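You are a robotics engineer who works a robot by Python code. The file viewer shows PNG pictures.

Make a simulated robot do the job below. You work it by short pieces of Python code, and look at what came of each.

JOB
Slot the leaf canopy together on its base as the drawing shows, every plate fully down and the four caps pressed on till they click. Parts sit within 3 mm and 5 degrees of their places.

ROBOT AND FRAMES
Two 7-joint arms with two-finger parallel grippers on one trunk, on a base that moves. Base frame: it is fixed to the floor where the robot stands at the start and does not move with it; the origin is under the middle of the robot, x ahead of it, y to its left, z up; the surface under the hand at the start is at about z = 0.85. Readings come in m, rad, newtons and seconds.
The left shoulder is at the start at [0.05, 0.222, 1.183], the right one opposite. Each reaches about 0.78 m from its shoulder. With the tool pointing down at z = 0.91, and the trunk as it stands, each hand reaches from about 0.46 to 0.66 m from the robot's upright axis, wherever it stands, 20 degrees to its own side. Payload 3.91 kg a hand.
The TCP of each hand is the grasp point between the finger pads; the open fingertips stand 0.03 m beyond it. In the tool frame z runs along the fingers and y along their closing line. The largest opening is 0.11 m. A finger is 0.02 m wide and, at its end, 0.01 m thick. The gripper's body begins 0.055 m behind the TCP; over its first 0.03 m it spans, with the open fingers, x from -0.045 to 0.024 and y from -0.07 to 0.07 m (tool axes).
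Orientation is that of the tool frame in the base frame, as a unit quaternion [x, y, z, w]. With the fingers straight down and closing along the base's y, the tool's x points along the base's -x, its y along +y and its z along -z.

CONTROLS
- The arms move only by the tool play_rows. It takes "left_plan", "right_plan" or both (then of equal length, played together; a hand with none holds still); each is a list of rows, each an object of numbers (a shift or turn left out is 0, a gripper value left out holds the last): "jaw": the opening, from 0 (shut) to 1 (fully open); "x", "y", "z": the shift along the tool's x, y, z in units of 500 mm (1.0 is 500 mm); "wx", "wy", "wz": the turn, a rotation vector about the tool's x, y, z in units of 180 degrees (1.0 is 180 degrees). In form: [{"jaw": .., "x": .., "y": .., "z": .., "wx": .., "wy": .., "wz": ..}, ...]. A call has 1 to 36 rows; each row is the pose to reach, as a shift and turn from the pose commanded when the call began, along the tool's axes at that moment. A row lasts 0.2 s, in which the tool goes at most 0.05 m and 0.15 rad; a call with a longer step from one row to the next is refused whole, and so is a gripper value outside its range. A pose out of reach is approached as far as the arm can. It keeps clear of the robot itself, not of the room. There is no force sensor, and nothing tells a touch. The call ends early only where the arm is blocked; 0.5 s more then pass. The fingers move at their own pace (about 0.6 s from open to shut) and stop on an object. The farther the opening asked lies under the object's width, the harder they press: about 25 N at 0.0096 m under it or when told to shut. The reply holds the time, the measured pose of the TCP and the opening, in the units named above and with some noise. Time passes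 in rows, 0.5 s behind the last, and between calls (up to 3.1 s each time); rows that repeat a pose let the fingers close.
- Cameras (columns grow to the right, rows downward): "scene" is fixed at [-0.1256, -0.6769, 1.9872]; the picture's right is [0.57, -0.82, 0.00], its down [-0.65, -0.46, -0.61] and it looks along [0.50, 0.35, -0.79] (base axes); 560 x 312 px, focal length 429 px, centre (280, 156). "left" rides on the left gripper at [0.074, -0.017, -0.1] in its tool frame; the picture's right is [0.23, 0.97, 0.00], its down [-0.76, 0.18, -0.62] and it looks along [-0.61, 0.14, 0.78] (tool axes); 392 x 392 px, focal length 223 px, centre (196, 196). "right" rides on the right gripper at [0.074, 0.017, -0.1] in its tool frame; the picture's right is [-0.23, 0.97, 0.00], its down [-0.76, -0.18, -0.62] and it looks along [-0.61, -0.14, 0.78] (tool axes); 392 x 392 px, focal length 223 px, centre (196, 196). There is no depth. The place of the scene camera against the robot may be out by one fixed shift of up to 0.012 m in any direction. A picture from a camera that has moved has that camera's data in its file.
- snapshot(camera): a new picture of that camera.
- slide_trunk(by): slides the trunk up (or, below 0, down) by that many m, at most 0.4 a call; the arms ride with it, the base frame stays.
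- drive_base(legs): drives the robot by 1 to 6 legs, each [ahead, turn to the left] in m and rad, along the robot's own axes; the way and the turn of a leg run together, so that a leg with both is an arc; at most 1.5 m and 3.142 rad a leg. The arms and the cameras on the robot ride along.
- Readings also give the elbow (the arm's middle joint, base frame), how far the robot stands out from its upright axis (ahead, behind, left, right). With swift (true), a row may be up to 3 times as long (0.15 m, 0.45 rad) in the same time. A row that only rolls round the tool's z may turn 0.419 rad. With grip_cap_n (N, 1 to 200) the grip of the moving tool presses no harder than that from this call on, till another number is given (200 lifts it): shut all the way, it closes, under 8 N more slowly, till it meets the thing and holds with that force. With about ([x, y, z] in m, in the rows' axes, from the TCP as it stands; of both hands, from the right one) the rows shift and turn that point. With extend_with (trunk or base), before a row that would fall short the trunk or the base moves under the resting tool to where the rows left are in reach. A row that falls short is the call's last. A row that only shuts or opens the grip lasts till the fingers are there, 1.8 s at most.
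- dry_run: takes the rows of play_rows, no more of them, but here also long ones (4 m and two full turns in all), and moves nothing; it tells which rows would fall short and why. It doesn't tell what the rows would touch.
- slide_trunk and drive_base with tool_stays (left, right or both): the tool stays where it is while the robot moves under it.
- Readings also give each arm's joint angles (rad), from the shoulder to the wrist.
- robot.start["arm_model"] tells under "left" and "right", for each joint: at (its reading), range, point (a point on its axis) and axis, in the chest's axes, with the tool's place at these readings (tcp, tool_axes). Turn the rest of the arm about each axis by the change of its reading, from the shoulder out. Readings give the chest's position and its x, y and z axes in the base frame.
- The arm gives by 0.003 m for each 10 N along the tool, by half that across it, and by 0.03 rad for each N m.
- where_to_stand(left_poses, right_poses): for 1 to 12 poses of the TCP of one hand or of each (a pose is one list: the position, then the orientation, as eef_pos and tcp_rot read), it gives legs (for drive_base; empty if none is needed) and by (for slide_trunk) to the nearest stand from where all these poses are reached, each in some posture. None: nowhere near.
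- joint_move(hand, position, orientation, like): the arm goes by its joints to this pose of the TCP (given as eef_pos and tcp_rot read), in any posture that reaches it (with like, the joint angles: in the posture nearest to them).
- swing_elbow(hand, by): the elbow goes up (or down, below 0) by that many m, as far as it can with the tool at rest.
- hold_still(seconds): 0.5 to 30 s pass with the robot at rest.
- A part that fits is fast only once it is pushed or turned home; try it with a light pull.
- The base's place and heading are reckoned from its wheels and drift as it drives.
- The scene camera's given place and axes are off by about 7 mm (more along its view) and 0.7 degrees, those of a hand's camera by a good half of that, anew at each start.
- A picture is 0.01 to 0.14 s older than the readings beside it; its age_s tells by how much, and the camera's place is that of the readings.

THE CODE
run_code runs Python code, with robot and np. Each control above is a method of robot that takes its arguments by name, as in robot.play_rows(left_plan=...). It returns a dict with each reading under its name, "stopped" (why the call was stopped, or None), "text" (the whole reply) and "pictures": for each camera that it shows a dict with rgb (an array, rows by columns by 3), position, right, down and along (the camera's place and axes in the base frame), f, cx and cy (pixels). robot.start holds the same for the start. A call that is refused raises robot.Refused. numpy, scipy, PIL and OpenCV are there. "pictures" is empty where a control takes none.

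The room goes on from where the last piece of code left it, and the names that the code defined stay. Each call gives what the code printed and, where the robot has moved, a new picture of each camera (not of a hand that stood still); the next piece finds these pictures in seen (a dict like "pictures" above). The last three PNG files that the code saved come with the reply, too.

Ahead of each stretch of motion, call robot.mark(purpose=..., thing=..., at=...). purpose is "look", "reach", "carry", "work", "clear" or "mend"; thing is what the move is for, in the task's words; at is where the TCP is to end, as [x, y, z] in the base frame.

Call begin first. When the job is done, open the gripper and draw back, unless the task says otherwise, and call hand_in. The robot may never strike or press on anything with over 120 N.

Request:
begin()

```text
The code runs in /workdir/runs/start0.
clock: 0.0
left_eef_pos: [0.3995, -0.0579, 1.1207]
left_tcp_rot: [0.001, 1.0, 0.0, 0.0]
left_finger_gap: 0.11
left_joint angles: [1.813, 0.054, -1.436, 1.443, 1.796, -1.744, 1.426]
left_elbow: [0.3388, 0.2183, 1.2574]
right_eef_pos: [0.3035, -0.4644, 1.1912]
right_tcp_rot: [-0.001, 1.0, 0.0, 0.0]
right_finger_gap: 0.1099
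right_joint angles: [1.812, -0.124, 1.122, 1.765, 1.218, 1.976, 1.372]
right_elbow: [0.3389, -0.2017, 1.264]
trunk travel left (down, up): [-0.425, 0.057]
robot x, y, heading: [0.0003, 0.0004, -0.0]
stands out: [0.444, 0.293, 0.293, 0.534]
chest position: [0.0003, -0.0005, 1.1829]
chest axes: [[1.0, 0.0, 0.0], [0.0, 1.0, 0.0], [0.0, 0.0, 1.0]]
at 0 s; pictures: scene, right, left
```

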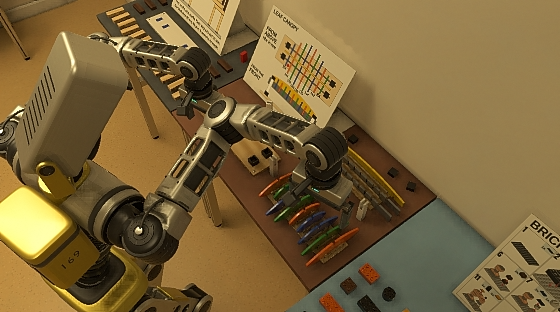

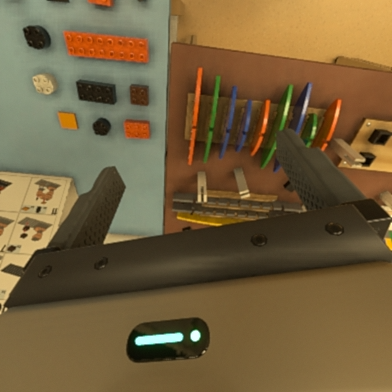

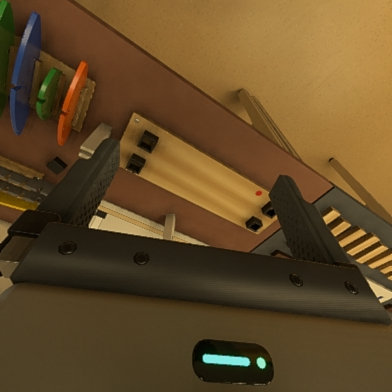

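```python
from PIL import Image
import cv2, json
print(robot.start.keys())
print(robot.start['text'])
print(robot.start['arm_model'])
for k,p in robot.start['pictures'].items():
    print(k,{a:b for a,b in p.items() if a!='rgb'})
def up(img,s,box=None,name='a.png'):
    if box is not None:
        x0,y0,x1,y1=box; img=img[y0:y1,x0:x1]
    im=cv2.resize(img,None,fx=s,fy=s,interpolation=cv2.INTER_CUBIC)
    Image.fromarray(im).save(name)
P0=robot.start['pictures']
up(P0['scene']['rgb'],6,(230,0,380,140),'a.png')
up(P0['scene']['rgb'],5,(220,100,450,290),'b.png')
up(P0['right']['rgb'],4,(160,30,392,250),'c.png')
```

```text
dict_keys(['stopped', 'text', 'clock', 'left_eef_pos', 'left_tcp_rot', 'left_finger_gap', 'left_joint angles', 'left_elbow', 'right_eef_pos', 'right_tcp_rot', 'right_finger_gap', 'right_joint angles', 'right_elbow', 'trunk travel left (down, up)', 'robot x, y, heading', 'stands out', 'chest position', 'chest axes', 'pictures', 'arm_model'])
clock: 0.0
left_eef_pos: [0.3995, -0.0579, 1.1207]
left_tcp_rot: [0.001, 1.0, 0.0, 0.0]
left_finger_gap: 0.11
left_joint angles: [1.813, 0.054, -1.436, 1.443, 1.796, -1.744, 1.426]
left_elbow: [0.3388, 0.2183, 1.2574]
right_eef_pos: [0.3035, -0.4644, 1.1912]
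right_tcp_rot: [-0.001, 1.0, 0.0, 0.0]
right_finger_gap: 0.1099
right_joint angles: [1.812, -0.124, 1.122, 1.765, 1.218, 1.976, 1.372]
right_elbow: [0.3389, -0.2017, 1.264]
trunk travel left (down, up): [-0.425, 0.057]
robot x, y, heading: [0.0003, 0.0004, -0.0]
stands out: [0.444, 0.293, 0.293, 0.534]
chest position: [0.0003, -0.0005, 1.1829]
chest axes: [[1.0, 0.0, 0.0], [0.0, 1.0, 0.0], [0.0, 0.0, 1.0]]
{'left': {'at': [1.81322, 0.05358, -1.43658, 1.44286, 1.79577, -1.74376, 1.42541], 'range': [[-1.15192, 2.96706], [-0.40143, 2.56563], [-2.56563, 2.56563], [0.03491, 2.51327], [-2.86234, 2.86234], [-2.00713, 2.00713], [-3.00197, 3.00197]], 'point': [[0.05, 0.1578, 0.0], [0.05, 0.2222, 0.0], [0.1365, 0.227, 0.0214], [0.3389, 0.2184, 0.0742], [0.3712, 0.1322, 0.0944], [0.3992, -0.0587, 0.1281], [0.3992, -0.0587, 0.0731]], 'axis': [[0.0, -1.0, 0.0], [-0.2401, 0.0, 0.9707], [-0.9694, -0.0536, -0.2397], [0.2449, -0.1336, -0.9603], [-0.143, 0.9747, -0.172], [-0.9894, -0.1451, 0.0001], [0.0002, 0.0, 1.0]], 'slides': [False, False, False, False, False, False, False], 'tcp': [0.3992, -0.0587, -0.0619], 'tool_axes': [[-1.0, -0.0002, 0.0002], [-0.0002, 1.0, 0.0], [-0.0002, 0.0, -1.0]]}, 'right': {'at': [1.81095, -0.12374, 1.12137, 1.76418, 1.21737, 1.97624, 1.37253], 'range': [[-1.15192, 2.96706], [-0.40143, 2.56563], [-2.56563, 2.56563], [0.03491, 2.51327], [-2.86234, 2.86234], [-2.00713, 2.00713], [-3.00197, 3.00197]], 'point': [[0.05, -0.1578, 0.0], [0.05, -0.2222, 0.0], [0.1361, -0.2112, 0.0211], [0.3369, -0.2034, 0.0792], [0.3392, -0.2874, 0.1219], [0.3039, -0.4638, 0.1992], [0.3038, -0.4639, 0.1442]], 'axis': [[0.0, -1.0, 0.0], [0.2379, 0.0, -0.9713], [0.9639, 0.1235, 0.236], [0.2663, -0.4311, -0.8621], [-0.1806, -0.9009, 0.3947], [0.9805, -0.1967, -0.0002], [-0.0002, -0.0003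, -1.0]], 'slides': [False, False, False, False, False, False, False], 'tcp': [0.3038, -0.4639, 0.0092], 'tool_axes': [[-1.0, -0.0004, 0.0002], [-0.0004, 1.0, -0.0003], [-0.0002, -0.0003, -1.0]]}}
scene {'position': array([-0.1256, -0.6769,  1.9872]), 'right': array([ 0.5743, -0.8186,  0.    ]), 'down': array([-0.6491, -0.4554, -0.6094]), 'along': array([ 0.4989,  0.35  , -0.7929]), 'f': 428.6, 'cx': 280.0, 'cy': 156.0, 'age_s': 0.025}
right {'position': array([ 0.2308, -0.4471,  1.2929]), 'right': array([ 2.270e-01,  9.739e-01, -2.000e-04]), 'down': array([ 0.7609, -0.1773,  0.6242]), 'along': array([ 0.6078, -0.1418, -0.7814]), 'f': 222.6, 'cx': 196.0, 'cy': 196.0, 'age_s': 0.041}
left {'position': array([ 0.3272, -0.075 ,  1.2217]), 'right': array([-2.266e-01,  9.740e-01, -8.000e-04]), 'down': array([0.7612, 0.1776, 0.6238]), 'along': array([ 0.6077,  0.1407, -0.7816]), 'f': 222.6, 'cx': 196.0, 'cy': 196.0, 'age_s': 0.04}
at 0 s; pictures: a.png, b.png, c.png
```

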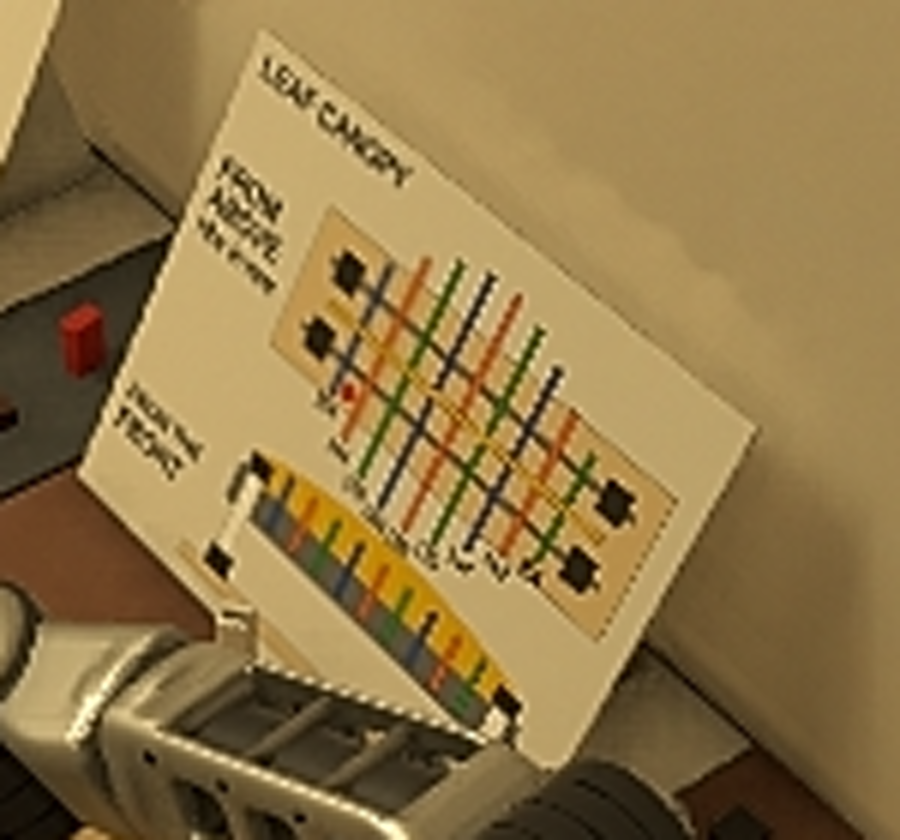

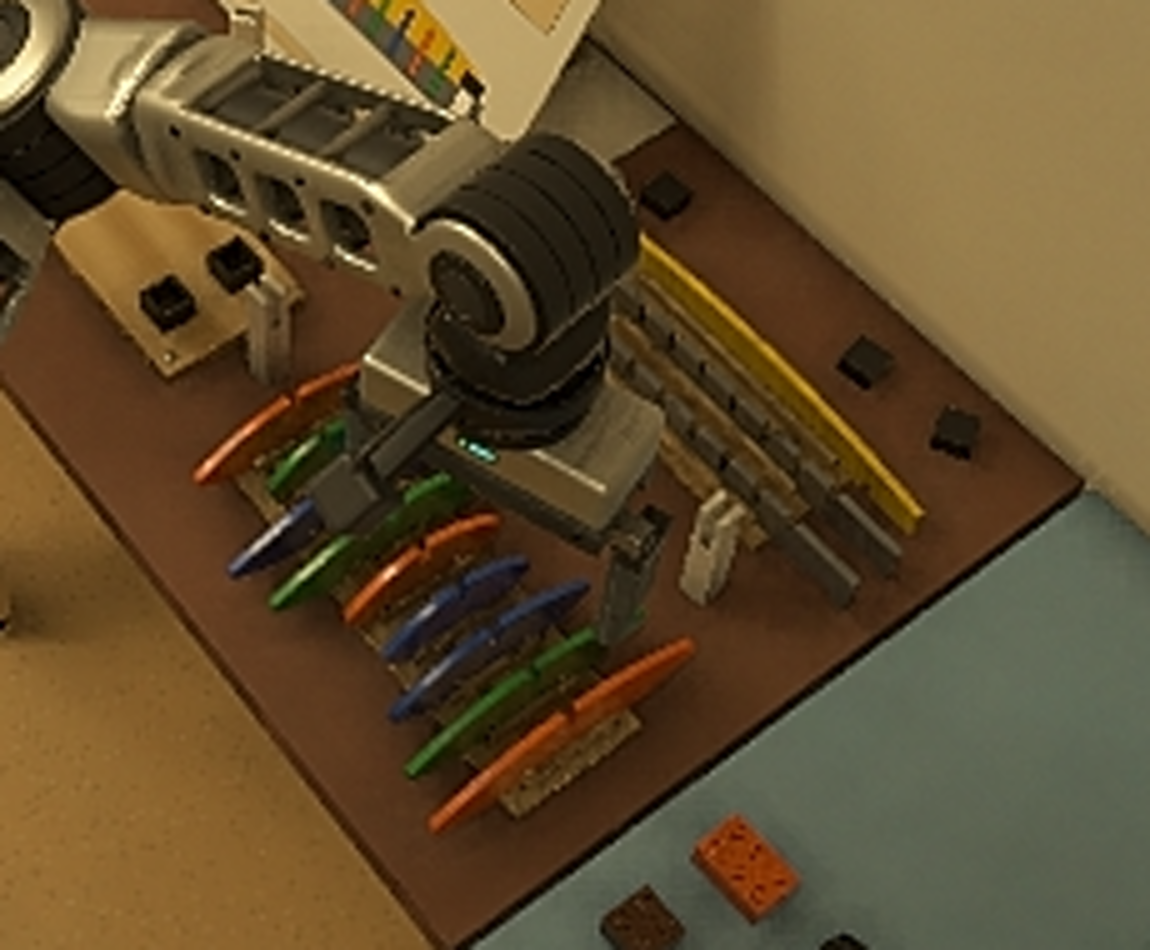

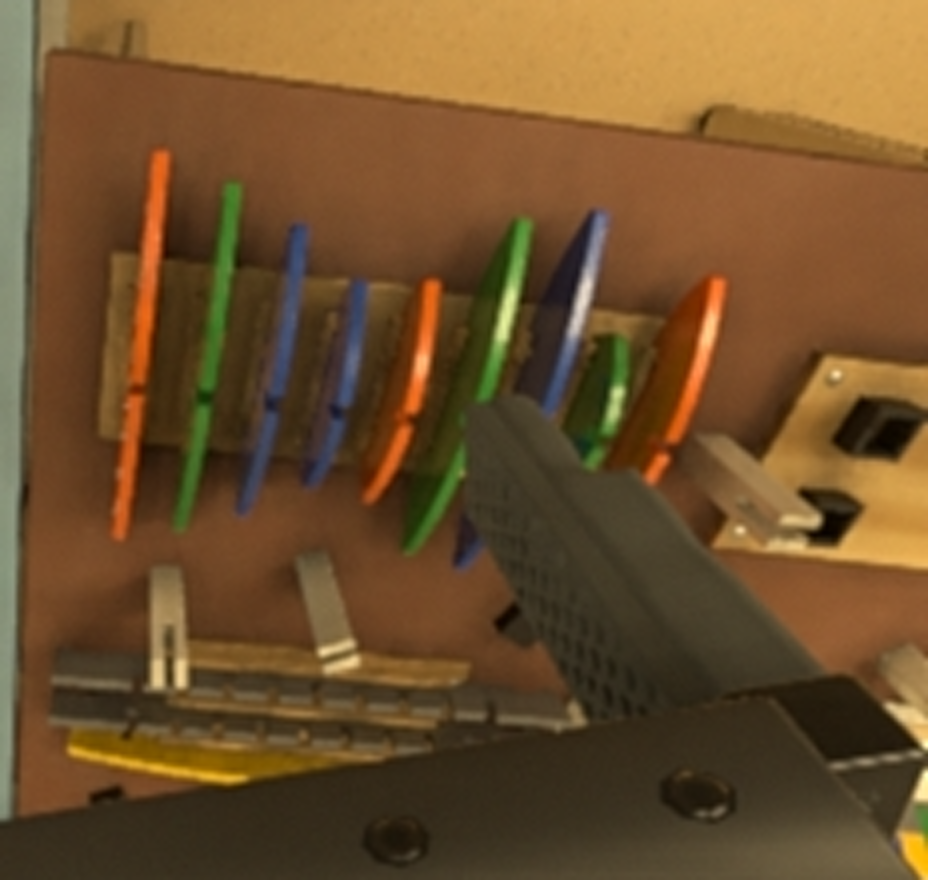

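```python
from scipy.spatial.transform import Rotation as Rot
np.set_printoptions(precision=4,suppress=True,linewidth=150)
def ray(p,u,v):
    d=p['along']+p['right']*(u-p['cx'])/p['f']+p['down']*(v-p['cy'])/p['f']
    return np.array(p['position']),d/np.linalg.norm(d)
def onz(p,u,v,z):
    o,d=ray(p,u,v); return o+d*(z-o[2])/d[2]
def proj(p,X):
    X=np.asarray(X,float); d=X-p['position']
    zz=d@p['along']
    return np.stack([p['cx']+p['f']*(d@p['right'])/zz,p['cy']+p['f']*(d@p['down'])/zz],-1)
def tri(obs):
    A=np.zeros((3,3));b=np.zeros(3)
    for p,u,v in obs:
        o,d=ray(p,u,v);M=np.eye(3)-np.outer(d,d);A+=M;b+=M@o
    X=np.linalg.solve(A,b)
    return X,[proj(p,X)-np.array([u,v]) for p,u,v in obs]
def ortho(p,z,xr,yr,res=0.001,grid=0.05,img=None):
    xs=np.arange(xr[1],xr[0],-res); ys=np.arange(yr[1],yr[0],-res)
    X,Y=np.meshgrid(xs,ys,indexing='ij')
    uv=proj(p,np.stack([X,Y,np.full_like(X,z)],-1)).astype(np.float32)
    im=cv2.remap(p['rgb'] if img is None else img,uv[...,0]-0.5,uv[...,1]-0.5,cv2.INTER_CUBIC).copy()
    if grid:
        for x in np.arange(np.ceil(xr[0]/grid)*grid,xr[1],grid):
            r=int(round((xr[1]-x)/res)); cv2.line(im,(0,r),(12,r),(255,255,255),1); cv2.putText(im,'%.2f'%x,(14,r+4),0,0.4,(255,255,255),1)
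            for y in np.arange(np.ceil(yr[0]/grid)*grid,yr[1],grid):
                c=int(round((yr[1]-y)/res)); cv2.circle(im,(c,r),1,(0,255,255),-1)
        for y in np.arange(np.ceil(yr[0]/grid)*grid,yr[1],grid):
            c=int(round((yr[1]-y)/res)); cv2.line(im,(c,0),(c,12),(255,255,255),1); cv2.putText(im,'%.2f'%y,(c-15,24),0,0.4,(255,255,255),1)
    return im
def save(im,n): Image.fromarray(im).save(n)
def avgshot(cam,n=6):
    ps=[robot.snapshot(camera=cam)['pictures'][cam] for i in range(n)]
    p=dict(ps[-1]); 
    a=np.mean([q['rgb'].astype(float) for q in ps],0)
    p['rgb']=np.clip(a+0.5,0,255).astype(np.uint8); p['fl']=a
    for k in ['position','right','down','along']:
        p[k]=np.mean([q[k] for q in ps],0)
    return p
r=robot.snapshot(camera='scene'); print(r['text'])
S0=avgshot('scene');R0=avgshot('right');L0=avgshot('left')
print(robot.snapshot(camera='scene')['clock'])
for n,p in (('a',S0),('b',R0),('c',L0)):
    save(ortho(p,0.85,(0.2,0.85),(-0.7,0.35)),n+'.png')
```

```text
taken
Traceback (most recent call last):
  File "code2", line 43, in <module>
    print(robot.snapshot(camera='scene')['clock'])
          ~~~~~~~~~~~~~~~~~~~~~~~~~~~~~~^^^^^^^^^
KeyError: 'clock'
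at 0 s; pictures: none, as the robot has not moved
```

```python
for n,p in (('a',S0),('b',R0),('c',L0)):
    save(ortho(p,0.85,(0.2,0.85),(-0.7,0.35)),n+'.png')
print(r.keys())
```

```text
dict_keys(['stopped', 'text', 'taken', 'pictures'])
at 0 s; pictures: a.png, b.png, c.png
```

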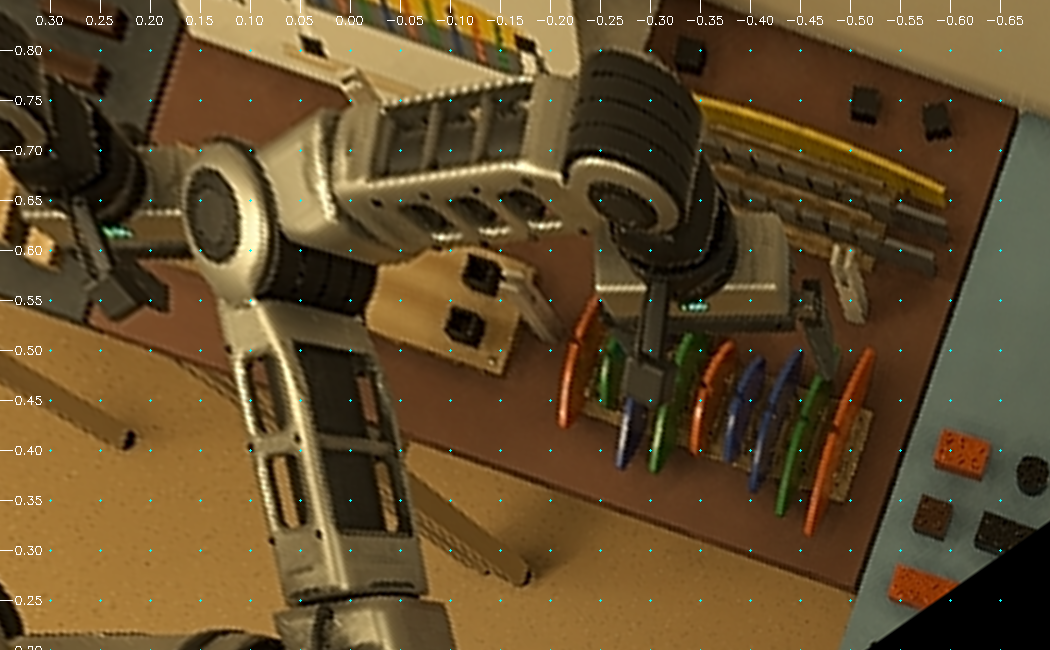

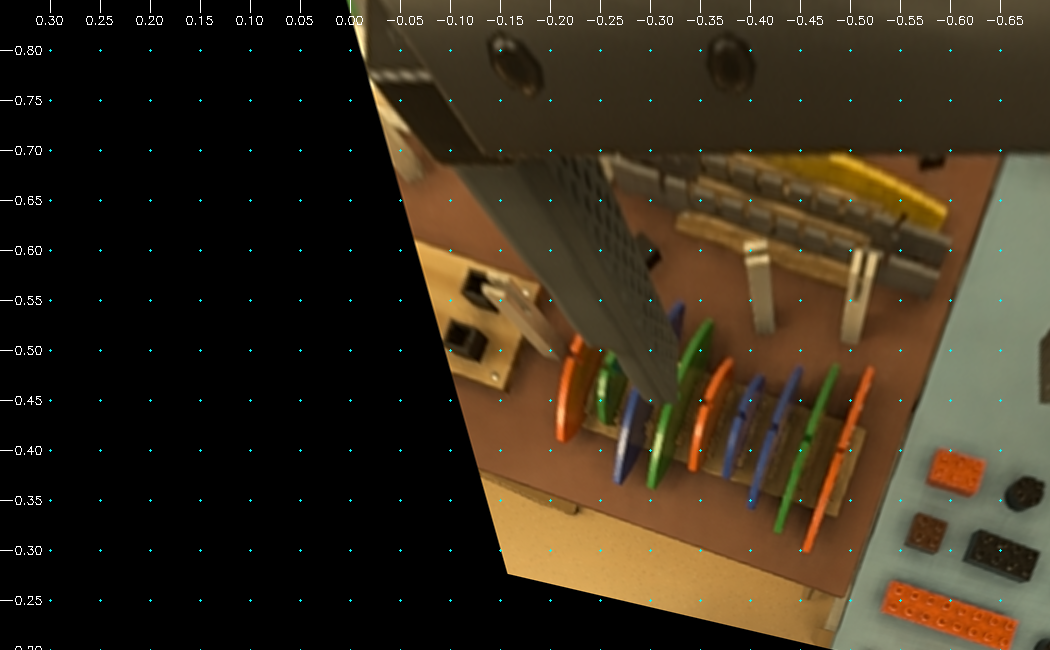

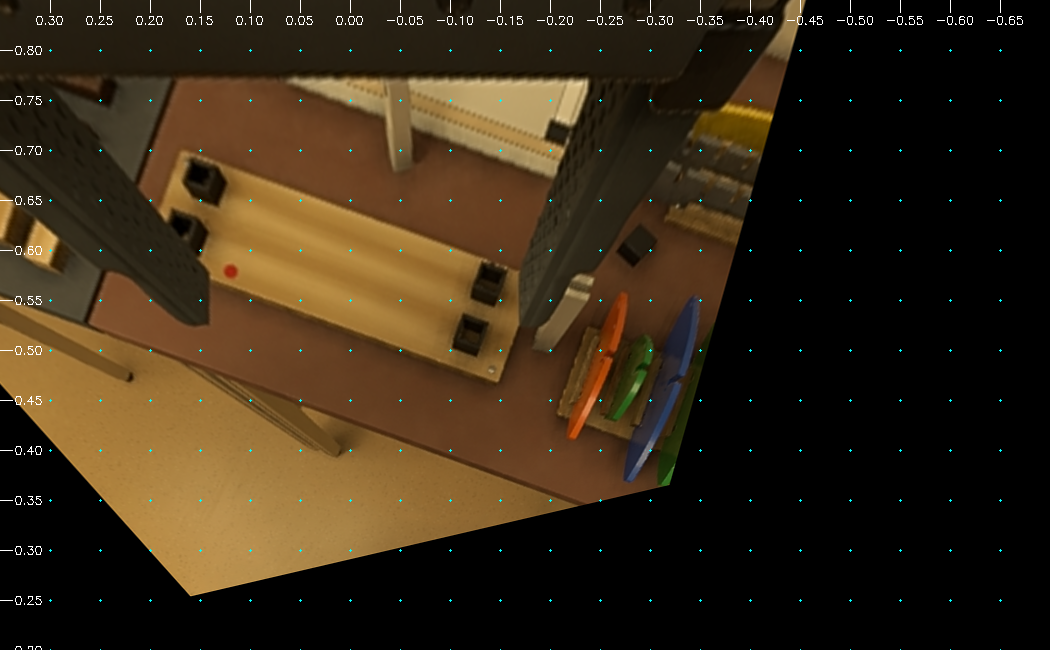

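```python
S0=avgshot('scene',20)
src=np.float32([[230+262/6,30/6],[230+758/6,430/6],[230+560/6,770/6+6],[230+78/6,475/6]])
# approximate rectification with 3 corners + refine
dst=np.float32([[0,0],[1200,0],[1200,900],[0,900]])
src[2]=[320.5,134.0]
H=cv2.getPerspectiveTransform(dst,src-0.5)
f=S0['fl'].astype(np.float32)
im=cv2.warpPerspective(f,H,(1200,900),flags=cv2.WARP_INVERSE_MAP|cv2.INTER_LANCZOS4)
im=np.clip(im/np.array([200,185,130])*240,0,255).astype(np.uint8)
save(im,'a.png')
up(L0['rgb'],4,(0,0,300,260),'b.png')
```

```text
at 0 s; pictures: a.png, b.png
```

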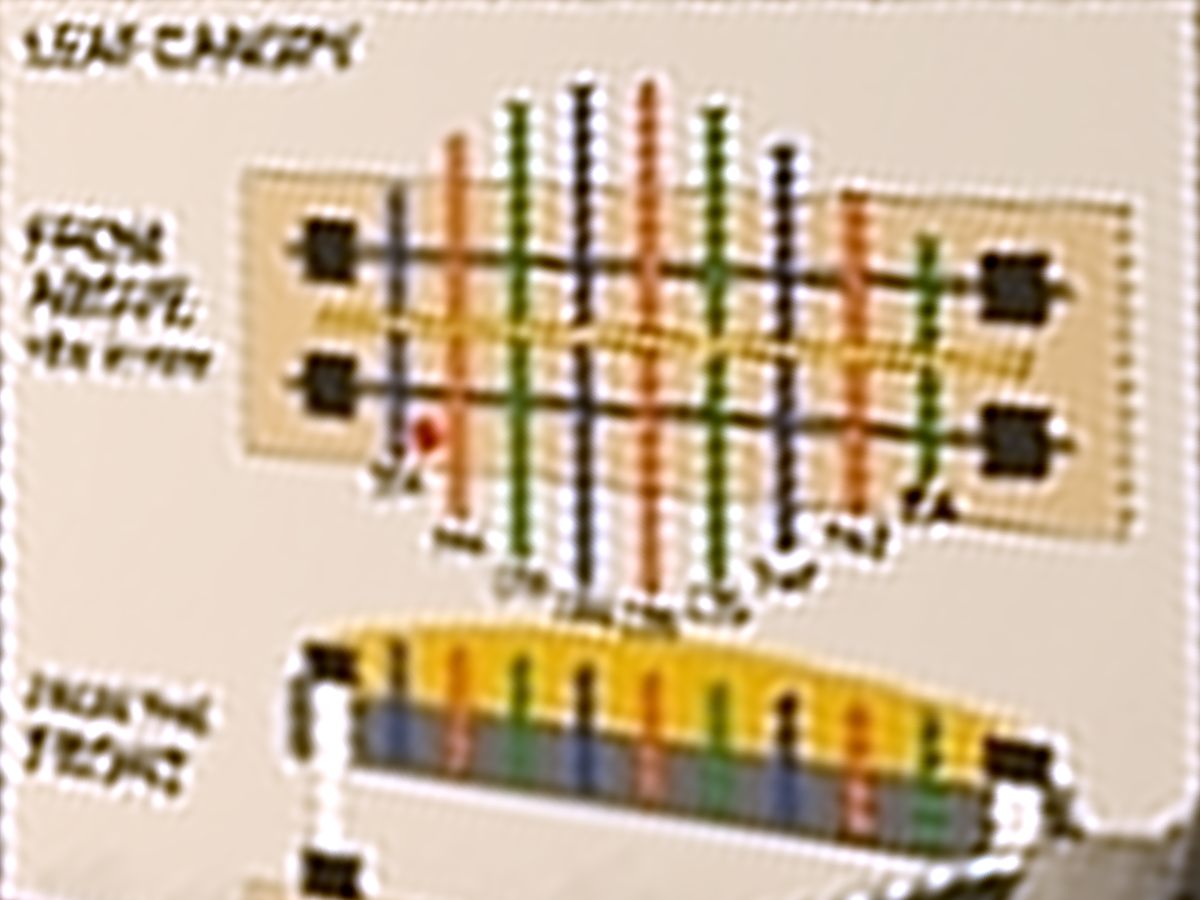

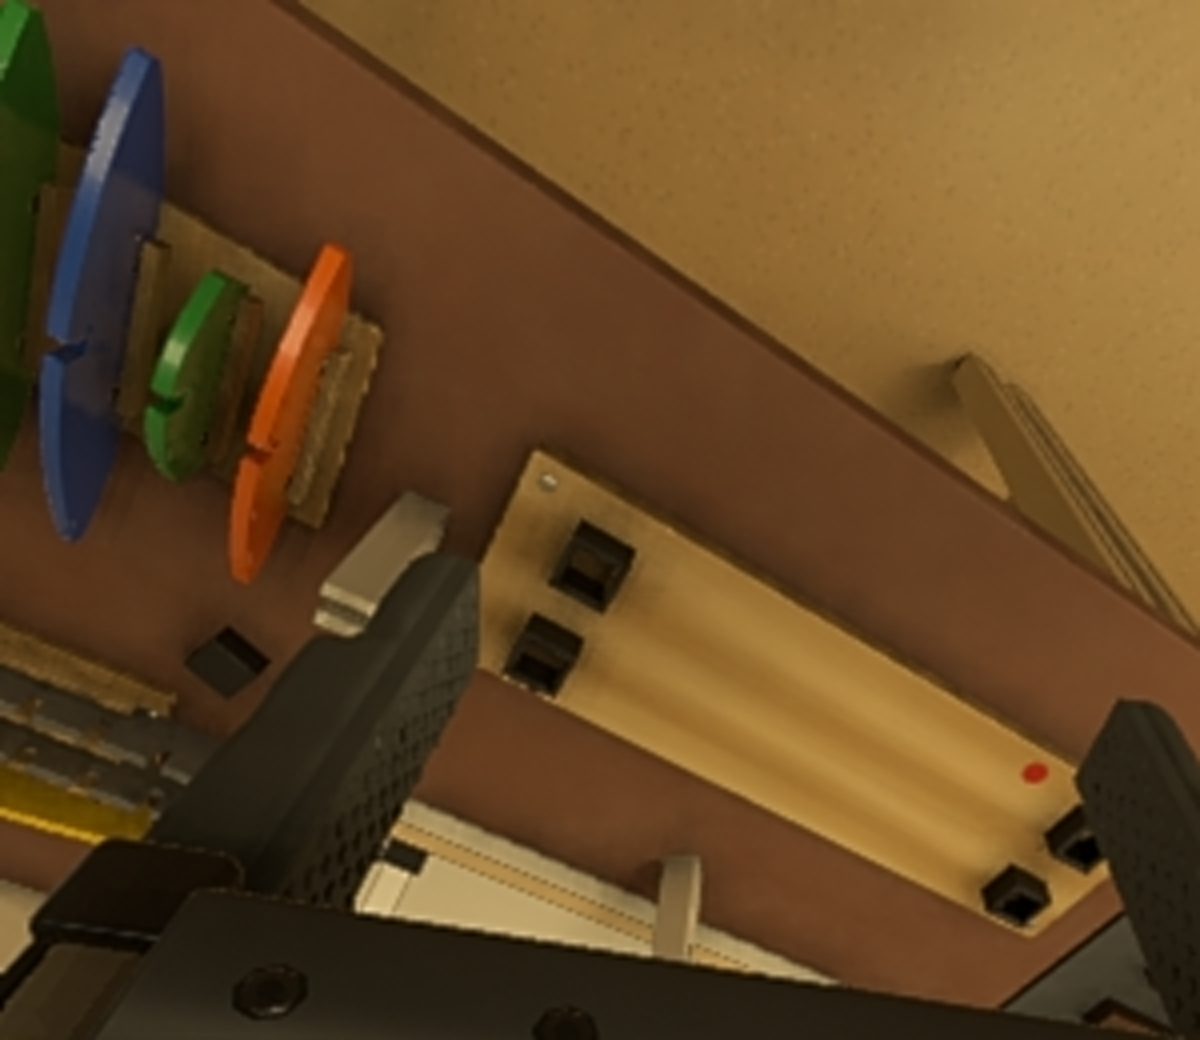

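```python
up(S0['rgb'],4,(0,0,330,312),'a.png')
up(R0['rgb'],3,None,'b.png')
up(L0['rgb'],3,None,'c.png')
```

```text
at 0 s; pictures: a.png, b.png, c.png
```

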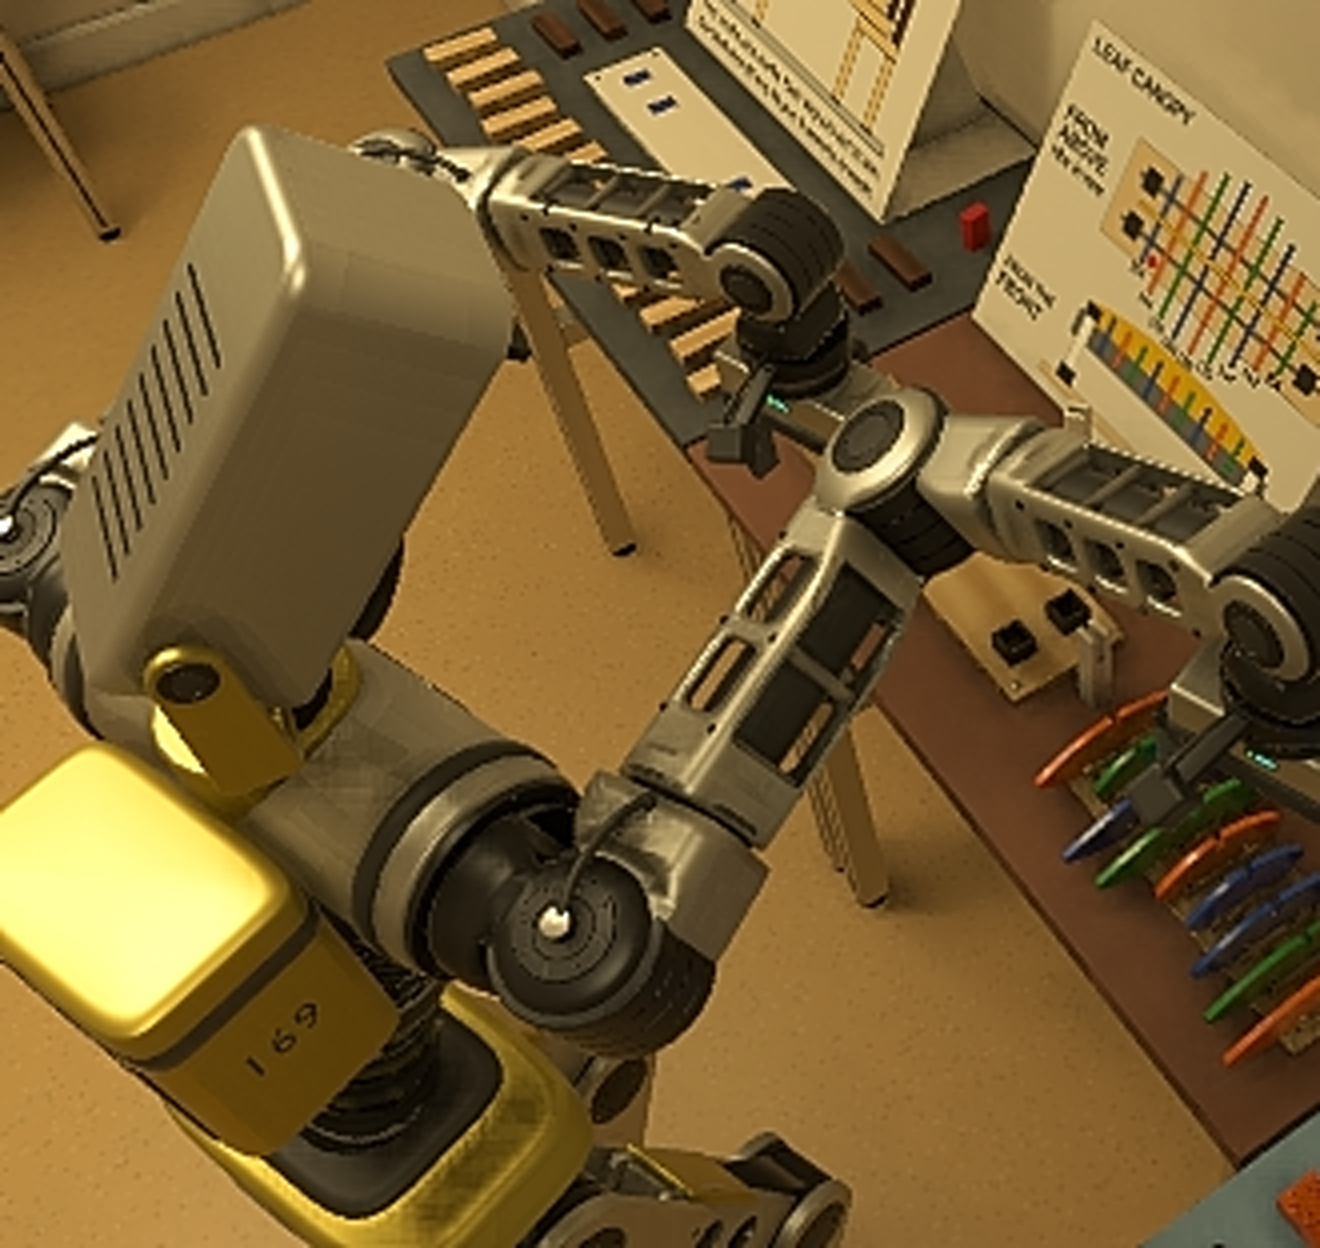

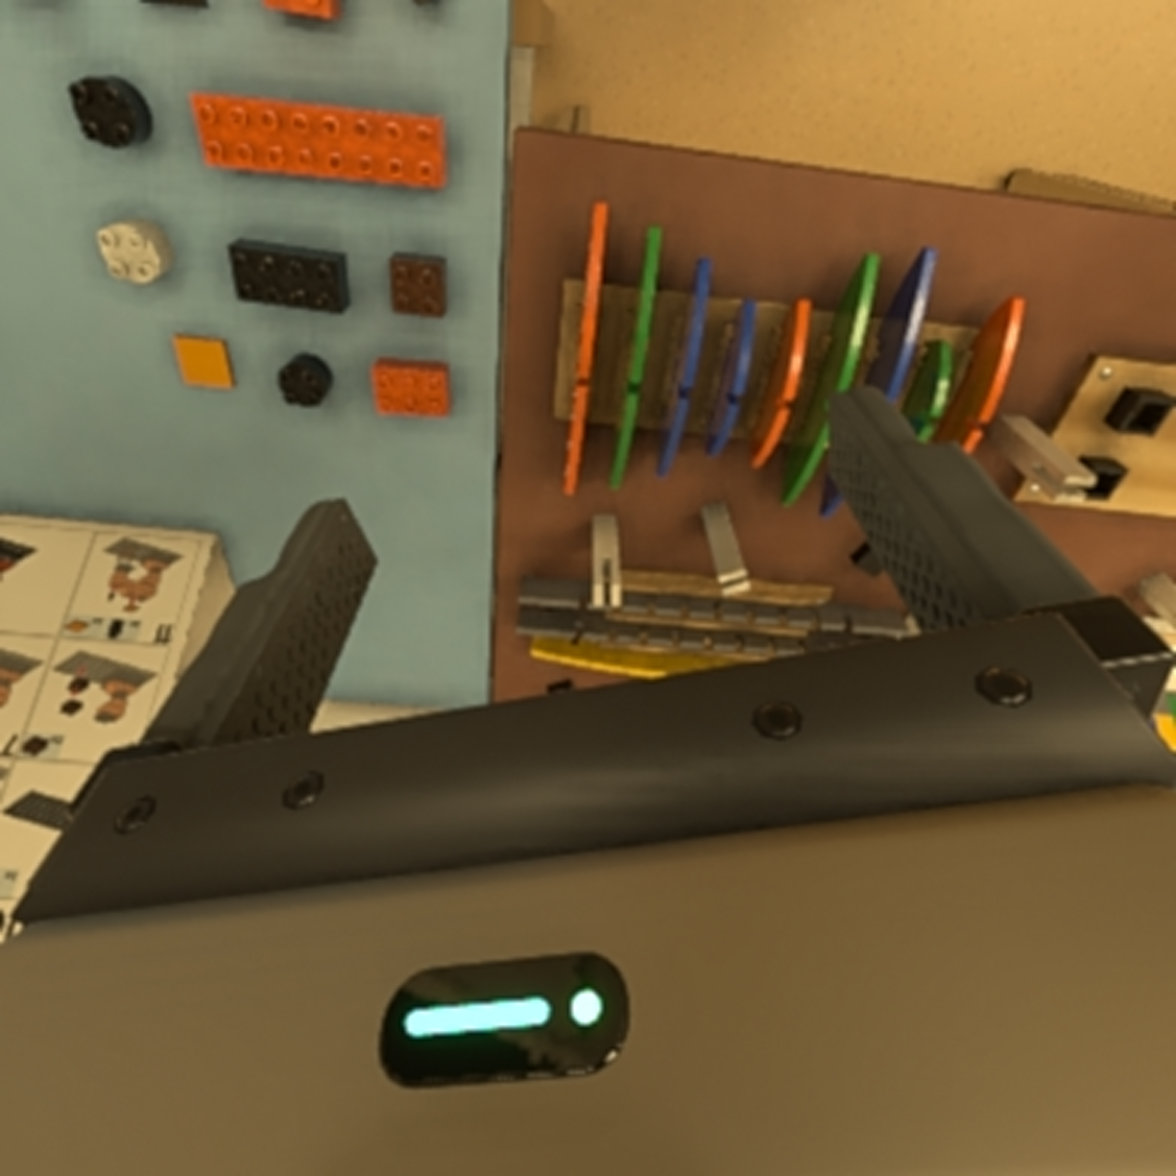

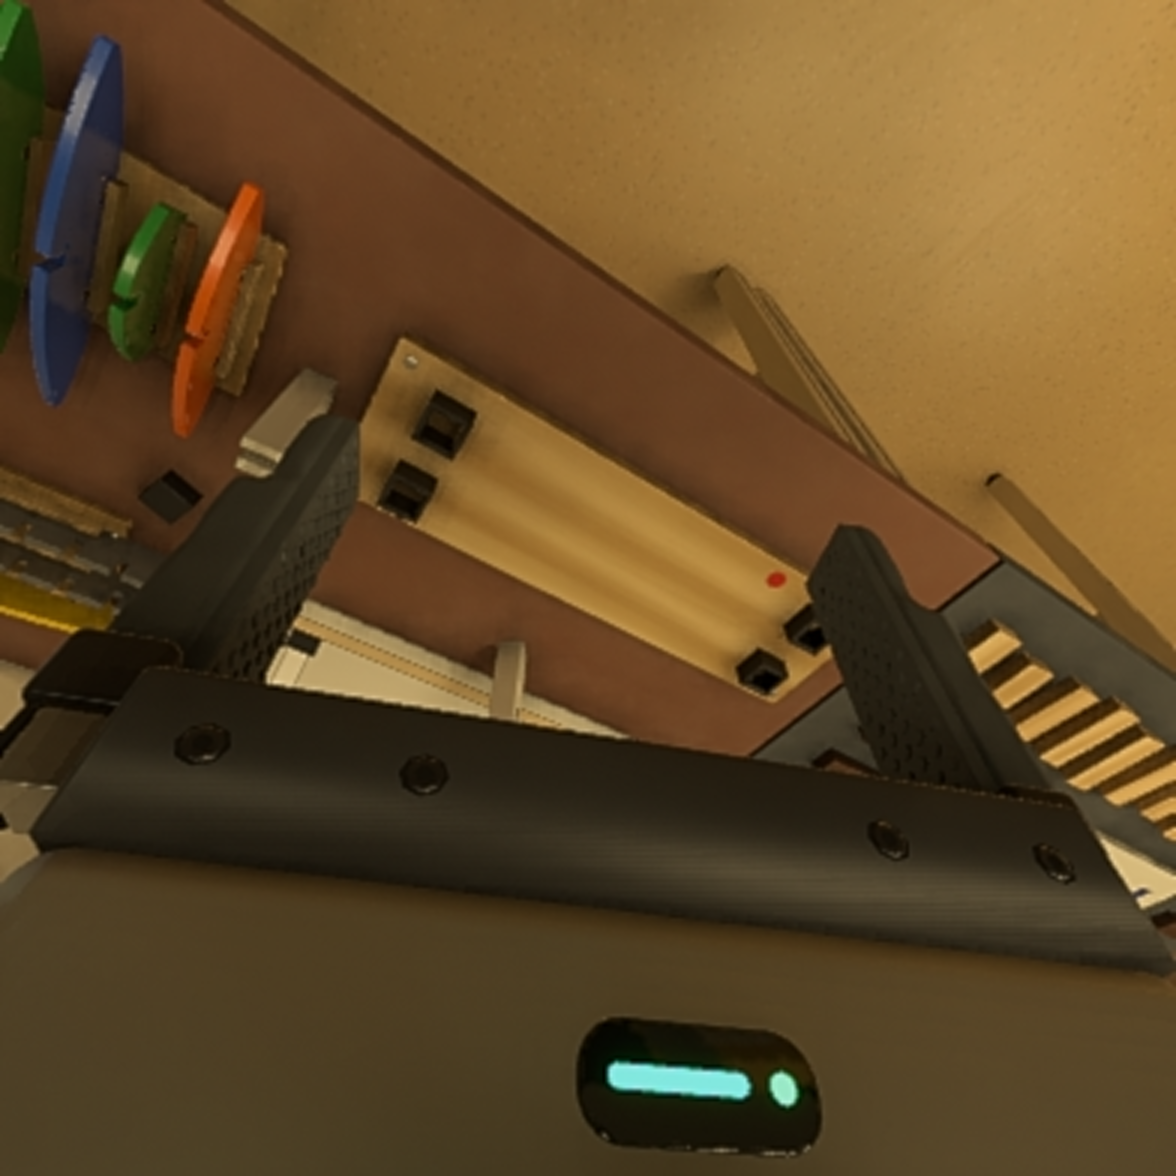

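```python
print(tri([(L0,411/3,361/3),(R0,1105/3,372/3),(S0,220+168/5,100+357/5)]))
print(tri([(L0,404/3,338/3),(R0,1097/3,356/3)]))
print('orange rib notch',tri([(L0,258/4,450/4),(R0,160+668/4,30+447/4),(S0,220+293/5,100+398/5)]))
print('post top',tri([(L0,340/4,612/4),(R0,160+795/4,30+528/4),(S0,220+268/5,100+285/5)]))
print('orange big notch',tri([(R0,160+138/4,30+390/4),(S0,220+570/5,100+712/5)]))
print('table corner',tri([(R0,160+50/4,30+50/4),(S0,220+450/5,100+945/5)]))
for i in range(4):
    p=robot.snapshot(camera='right')['pictures']['right']; print(p['position'],p['right'],p['down'],p['along'],p['age_s'])
# nominal mount
def Tof(r,h): return np.array(r[h+'_eef_pos']),Rot.from_quat(r[h+'_tcp_rot']).as_matrix()
for h in ('left','right'):
    t,R=Tof(robot.start,h); p=P0[h]
    print(h,R.T@(p['position']-t),R.T@p['right'],R.T@p['down'],R.T@p['along'])
```

```text
(array([ 0.4815, -0.1419,  0.8482]), [array([-0.0366,  0.3039]), array([0.3647, 3.2951]), array([-1.0686,  1.9458])])
(array([ 0.4682, -0.1471,  0.841 ]), [array([ 0.5485, -1.9556]), array([-0.262 ,  1.6658])])
orange rib notch (array([ 0.4795, -0.2408,  0.8871]), [array([-0.1996,  1.2142]), array([-0.4444,  3.1975]), array([-1.6759,  1.9354])])
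post top (array([ 0.5144, -0.1974,  0.929 ]), [array([0.5498, 0.7126]), array([-0.2288,  4.6271]), array([-1.6575,  2.5758])])
orange big notch (array([ 0.3933, -0.4889,  0.8901]), [array([-0.5027,  4.5964]), array([-2.2949,  1.9334])])
table corner (array([ 0.2572, -0.497 ,  0.8582]), [array([-2.6022,  4.7706]), array([-2.9223,  0.3934])])
[ 0.2308 -0.4471  1.2929] [ 0.227   0.9739 -0.0002] [ 0.7609 -0.1773  0.6242] [ 0.6078 -0.1418 -0.7814] 0.041
[ 0.2308 -0.4471  1.2929] [ 0.227   0.9739 -0.0002] [ 0.7609 -0.1773  0.6242] [ 0.6078 -0.1418 -0.7814] 0.041
[ 0.2308 -0.4471  1.2929] [ 0.227   0.9739 -0.0002] [ 0.7609 -0.1773  0.6242] [ 0.6078 -0.1418 -0.7814] 0.041
[ 0.2308 -0.4471  1.2929] [ 0.227   0.9739 -0.0002] [ 0.7609 -0.1773  0.6242] [ 0.6078 -0.1418 -0.7814] 0.041
left [ 0.0723 -0.0172 -0.101 ] [0.2285 0.9735 0.0008] [-0.7608  0.1791 -0.6238] [-0.6074  0.1419  0.7816]
right [ 0.0727  0.0174 -0.1017] [-0.2289  0.9734  0.0002] [-0.7605 -0.1788 -0.6242] [-0.6075 -0.143   0.7814]
at 0 s; pictures: none, as the robot has not moved
```

```python
from scipy.optimize import least_squares
AM=robot.start['arm_model']
def fk(h,q,allpts=False):
    m=AM[h]; R=np.eye(3); t=np.zeros(3); pts=[]
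    for i in range(7):
        a=np.array(m['axis'][i]);a=a/np.linalg.norm(a); p=np.array(m['point'][i])
        pts.append(R@p+t)
        Ri=Rot.from_rotvec(a*(q[i]-m['at'][i])).as_matrix()
        t=t+R@(p-Ri@p); R=R@Ri
    T=R@np.array(m['tcp'])+t; Rt=R@np.array(m['tool_axes']).T
    return (T,Rt,np.array(pts)) if allpts else (T,Rt)
def ik(h,pos,R,q0,w=0.002):
    lo,hi=np.array(AM[h]['range']).T
    def f(q):
        T,Rt=fk(h,q)
        return np.r_[T-pos,0.2*Rot.from_matrix(Rt@R.T).as_rotvec(),w*(q-q0)]
    s=least_squares(f,np.clip(q0,lo+0.03,hi-0.03),bounds=(lo+0.02,hi-0.02))
    return s.x,np.linalg.norm(s.fun[:6])
TH=np.radians(-19.3)
def Rz(a): return Rot.from_rotvec([0,0,a]).as_matrix()
RD=np.diag([-1.,1,-1])
def tb(u,w,z): return Rz(TH)@np.array([u,w,z])
def Rtool(yaw,tilt=0):
    # yaw in base frame of hand forward dir; tilt>0: fingers lean forward
    return Rz(yaw)@Rot.from_rotvec([0,-tilt,0]).as_matrix()@RD
tasks={'rackR':(0.525,-0.335,0.9,0,0),'rackL':(0.528,-0.07,0.9,0,0),'post2':(0.535,-0.014,0.93,0,0),
'sockR':(0.526,0.057,0.95,0,0),'sockL':(0.583,0.35,0.95,0,0),'sockL90':(0.583,0.35,0.95,90,0),'sockR90':(0.526,0.057,0.95,90,0),
'rail':(0.72,-0.19,0.9,90,0),'rail-':(0.72,-0.19,0.9,-90,0),'spine':(0.77,-0.19,0.9,90,0),'mid90':(0.53,0.2,0.96,90,0),'mid-90':(0.53,0.2,0.96,-90,0),
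'cap3':(0.87,-0.31,0.87,-10,35),'cap1':(0.85,-0.06,0.87,0,30)}
def evalstand(u,w,hd,zc,h='right'):
    o=tb(u,w,0);o[2]=zc; Rc=Rz(TH+np.radians(hd))
    print('stand',u,w,hd,zc)
    for k,(a,b,z,yaw,tilt) in tasks.items():
        pos=Rc.T@(tb(a,b,z)-o); R=Rc.T@Rtool(TH+np.radians(yaw),np.radians(tilt))
        q,e=ik(h,pos,R,np.array(AM[h]['at']))
        T,Rt,pts=fk(h,q,True)
        print('  %-8s e=%.4f'%(k,e),np.round(q,2),'elb z %.2f'%(pts[3][2]+zc))
evalstand(0.12,0.14,45,1.18)
evalstand(0.2,0.07,19.3,1.18)
```

```text
stand 0.12 0.14 45 1.18
  rackR    e=0.0000 [1.66 1.03 1.84 1.67 1.56 1.23 1.23] elb z 1.19
  rackL    e=0.0000 [ 1.33 -0.05  1.86  2.4   1.95  1.55  1.53] elb z 1.10
  post2    e=0.0000 [ 1.37 -0.29  1.72  2.46  1.85  1.59  1.74] elb z 1.12
  sockR    e=0.0342 [ 1.12 -0.38  1.39  2.45  1.84  1.99  1.94] elb z 1.06
  sockL    e=0.0670 [ 2.07 -0.38  2.55  1.58  1.17  1.06  2.98] elb z 1.30
  sockL90  e=0.0566 [ 2.02 -0.38  2.55  1.38  0.96  1.15  1.76] elb z 1.29
  sockR90  e=0.0342 [ 1.12 -0.38  1.39  2.45  1.84  1.99  0.37] elb z 1.06
  rail     e=0.0000 [1.32 0.52 1.74 1.44 1.78 1.5  0.37] elb z 1.12
  rail-    e=0.0569 [1.99 0.66 2.01 1.72 1.57 0.83 2.98] elb z 1.26
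  spine    e=0.0000 [1.35 0.62 1.75 1.17 1.72 1.46 0.55] elb z 1.13
  mid90    e=0.0429 [ 2.32 -0.38  2.55  2.21  1.26  0.87  1.01] elb z 1.36
  mid-90   e=0.1090 [ 2.27 -0.18  2.55  2.49  2.05  0.84  2.98] elb z 1.36
  cap3     e=0.0002 [1.18 1.03 2.2  0.65 2.02 0.86 2.08] elb z 1.12
  cap1     e=0.0000 [1.38 0.25 1.89 1.41 2.21 1.   2.  ] elb z 1.12
stand 0.2 0.07 19.3 1.18
  rackR    e=0.0000 [1.31 0.03 1.78 2.17 1.9  1.56 1.24] elb z 1.10
  rackL    e=0.0463 [ 2.11 -0.38  2.55  2.44  1.76  0.87  1.6 ] elb z 1.31
  post2    e=0.0844 [ 2.22 -0.38  2.55  2.39  1.56  0.97  1.79] elb z 1.34
  sockR    e=0.1373 [ 2.26 -0.38  2.55  2.35  1.49  1.13  1.87] elb z 1.34
  sockL    e=0.2158 [ 1.46 -0.38  2.55  0.25  1.21  1.45  2.98] elb z 1.13
  sockL90  e=0.1512 [ 1.46 -0.38  2.55  0.05  1.02  1.62  2.24] elb z 1.13
  sockR90  e=0.1373 [ 2.26 -0.38  2.55  2.35  1.49  1.13  0.3 ] elb z 1.34
  rail     e=0.0000 [ 1.27 -0.35  1.5   1.71  1.86  1.57  0.56] elb z 1.10
  rail-    e=0.0583 [2.13 0.08 2.55 1.98 1.7  0.47 2.98] elb z 1.32
  spine    e=0.0000 [ 1.31 -0.24  1.52  1.46  1.82  1.53  0.69] elb z 1.11
  mid90    e=0.1786 [ 1.45 -0.38  2.55  0.05  0.82  1.93  2.29] elb z 1.13
  mid-90   e=0.2542 [ 2.13 -0.38  2.55  2.41  1.79  1.44  2.98] elb z 1.31
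  cap3     e=0.0000 [1.37 0.07 1.85 1.26 2.26 0.92 2.  ] elb z 1.12
  cap1     e=0.0001 [ 1.7  -0.38  2.28  1.46  1.91  0.57  2.08] elb z 1.20
at 0 s; pictures: none, as the robot has not moved
```

```python
# fast reach map by swivel sampling using analytic-ish approach: wrist point only (tool down), sample joints 1-4
import time
def fkv(h,Q):
    m=AM[h]; N=len(Q); R=np.tile(np.eye(3),(N,1,1)); t=np.zeros((N,3)); pts=[];axs=[]
    for i in range(7):
        a=np.array(m['axis'][i]);a=a/np.linalg.norm(a); p=np.array(m['point'][i])
        pts.append(R@p+t); axs.append(R@a)
        Ri=Rot.from_rotvec(np.outer(Q[:,i]-m['at'][i],a)).as_matrix()
        t=t+np.einsum('nij,nj->ni',R,p-Ri@p); R=R@Ri
    return R@np.array(m['tcp'])+t,R@np.array(m['tool_axes']).T,np.stack(pts,1),np.stack(axs,1)
rng=np.random.default_rng(0)
lo,hi=np.array(AM['right']['range']).T
Q=rng.uniform(lo+0.05,hi-0.05,(1500000,7))
T,Rt,pts,axs=fkv('right',Q)
W=pts[:,5];E=pts[:,3]
fa=-axs[:,4]; 
sg=np.sign(((W-E)*fa).sum(1)).mean(); fa*=np.sign(sg)
ang=np.arccos(-fa[:,2])  # angle between forearm and straight down
out=[]
for dz in (-0.13,-0.07,0.0,0.07):
    ok=(abs(W[:,2]-dz)<0.01)&(ang<1.95)&(E[:,2]>dz-0.1)
    im=np.zeros((350,600,3),np.uint8)+30
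    for x,y,ez in zip(W[ok,0],W[ok,1],E[ok,2]):
        cv2.circle(im,(int((0.4-y)*500),int((0.68-x)*500)),2,(0,200,0),-1)
    for x in np.arange(0,0.7,0.1):
        cv2.line(im,(0,int((0.68-x)*500)),(600,int((0.68-x)*500)),(255,255,255),1);cv2.putText(im,'%.1f'%x,(0,int((0.68-x)*500)),0,0.4,(255,255,0))
    for y in np.arange(-0.8,0.4,0.1):
        cv2.line(im,(int((0.4-y)*500),0),(int((0.4-y)*500),350),(255,255,255),1);cv2.putText(im,'%.1f'%y,(int((0.4-y)*500),10),0,0.4,(255,255,0))
    cv2.putText(im,'dz %.2f'%dz,(30,330),0,0.6,(255,0,0),2)
    out.append(im)
save(np.vstack([np.hstack(out[:2]),np.hstack(out[2:])]),'a.png')
```

```text
at 0 s; pictures: a.png
```

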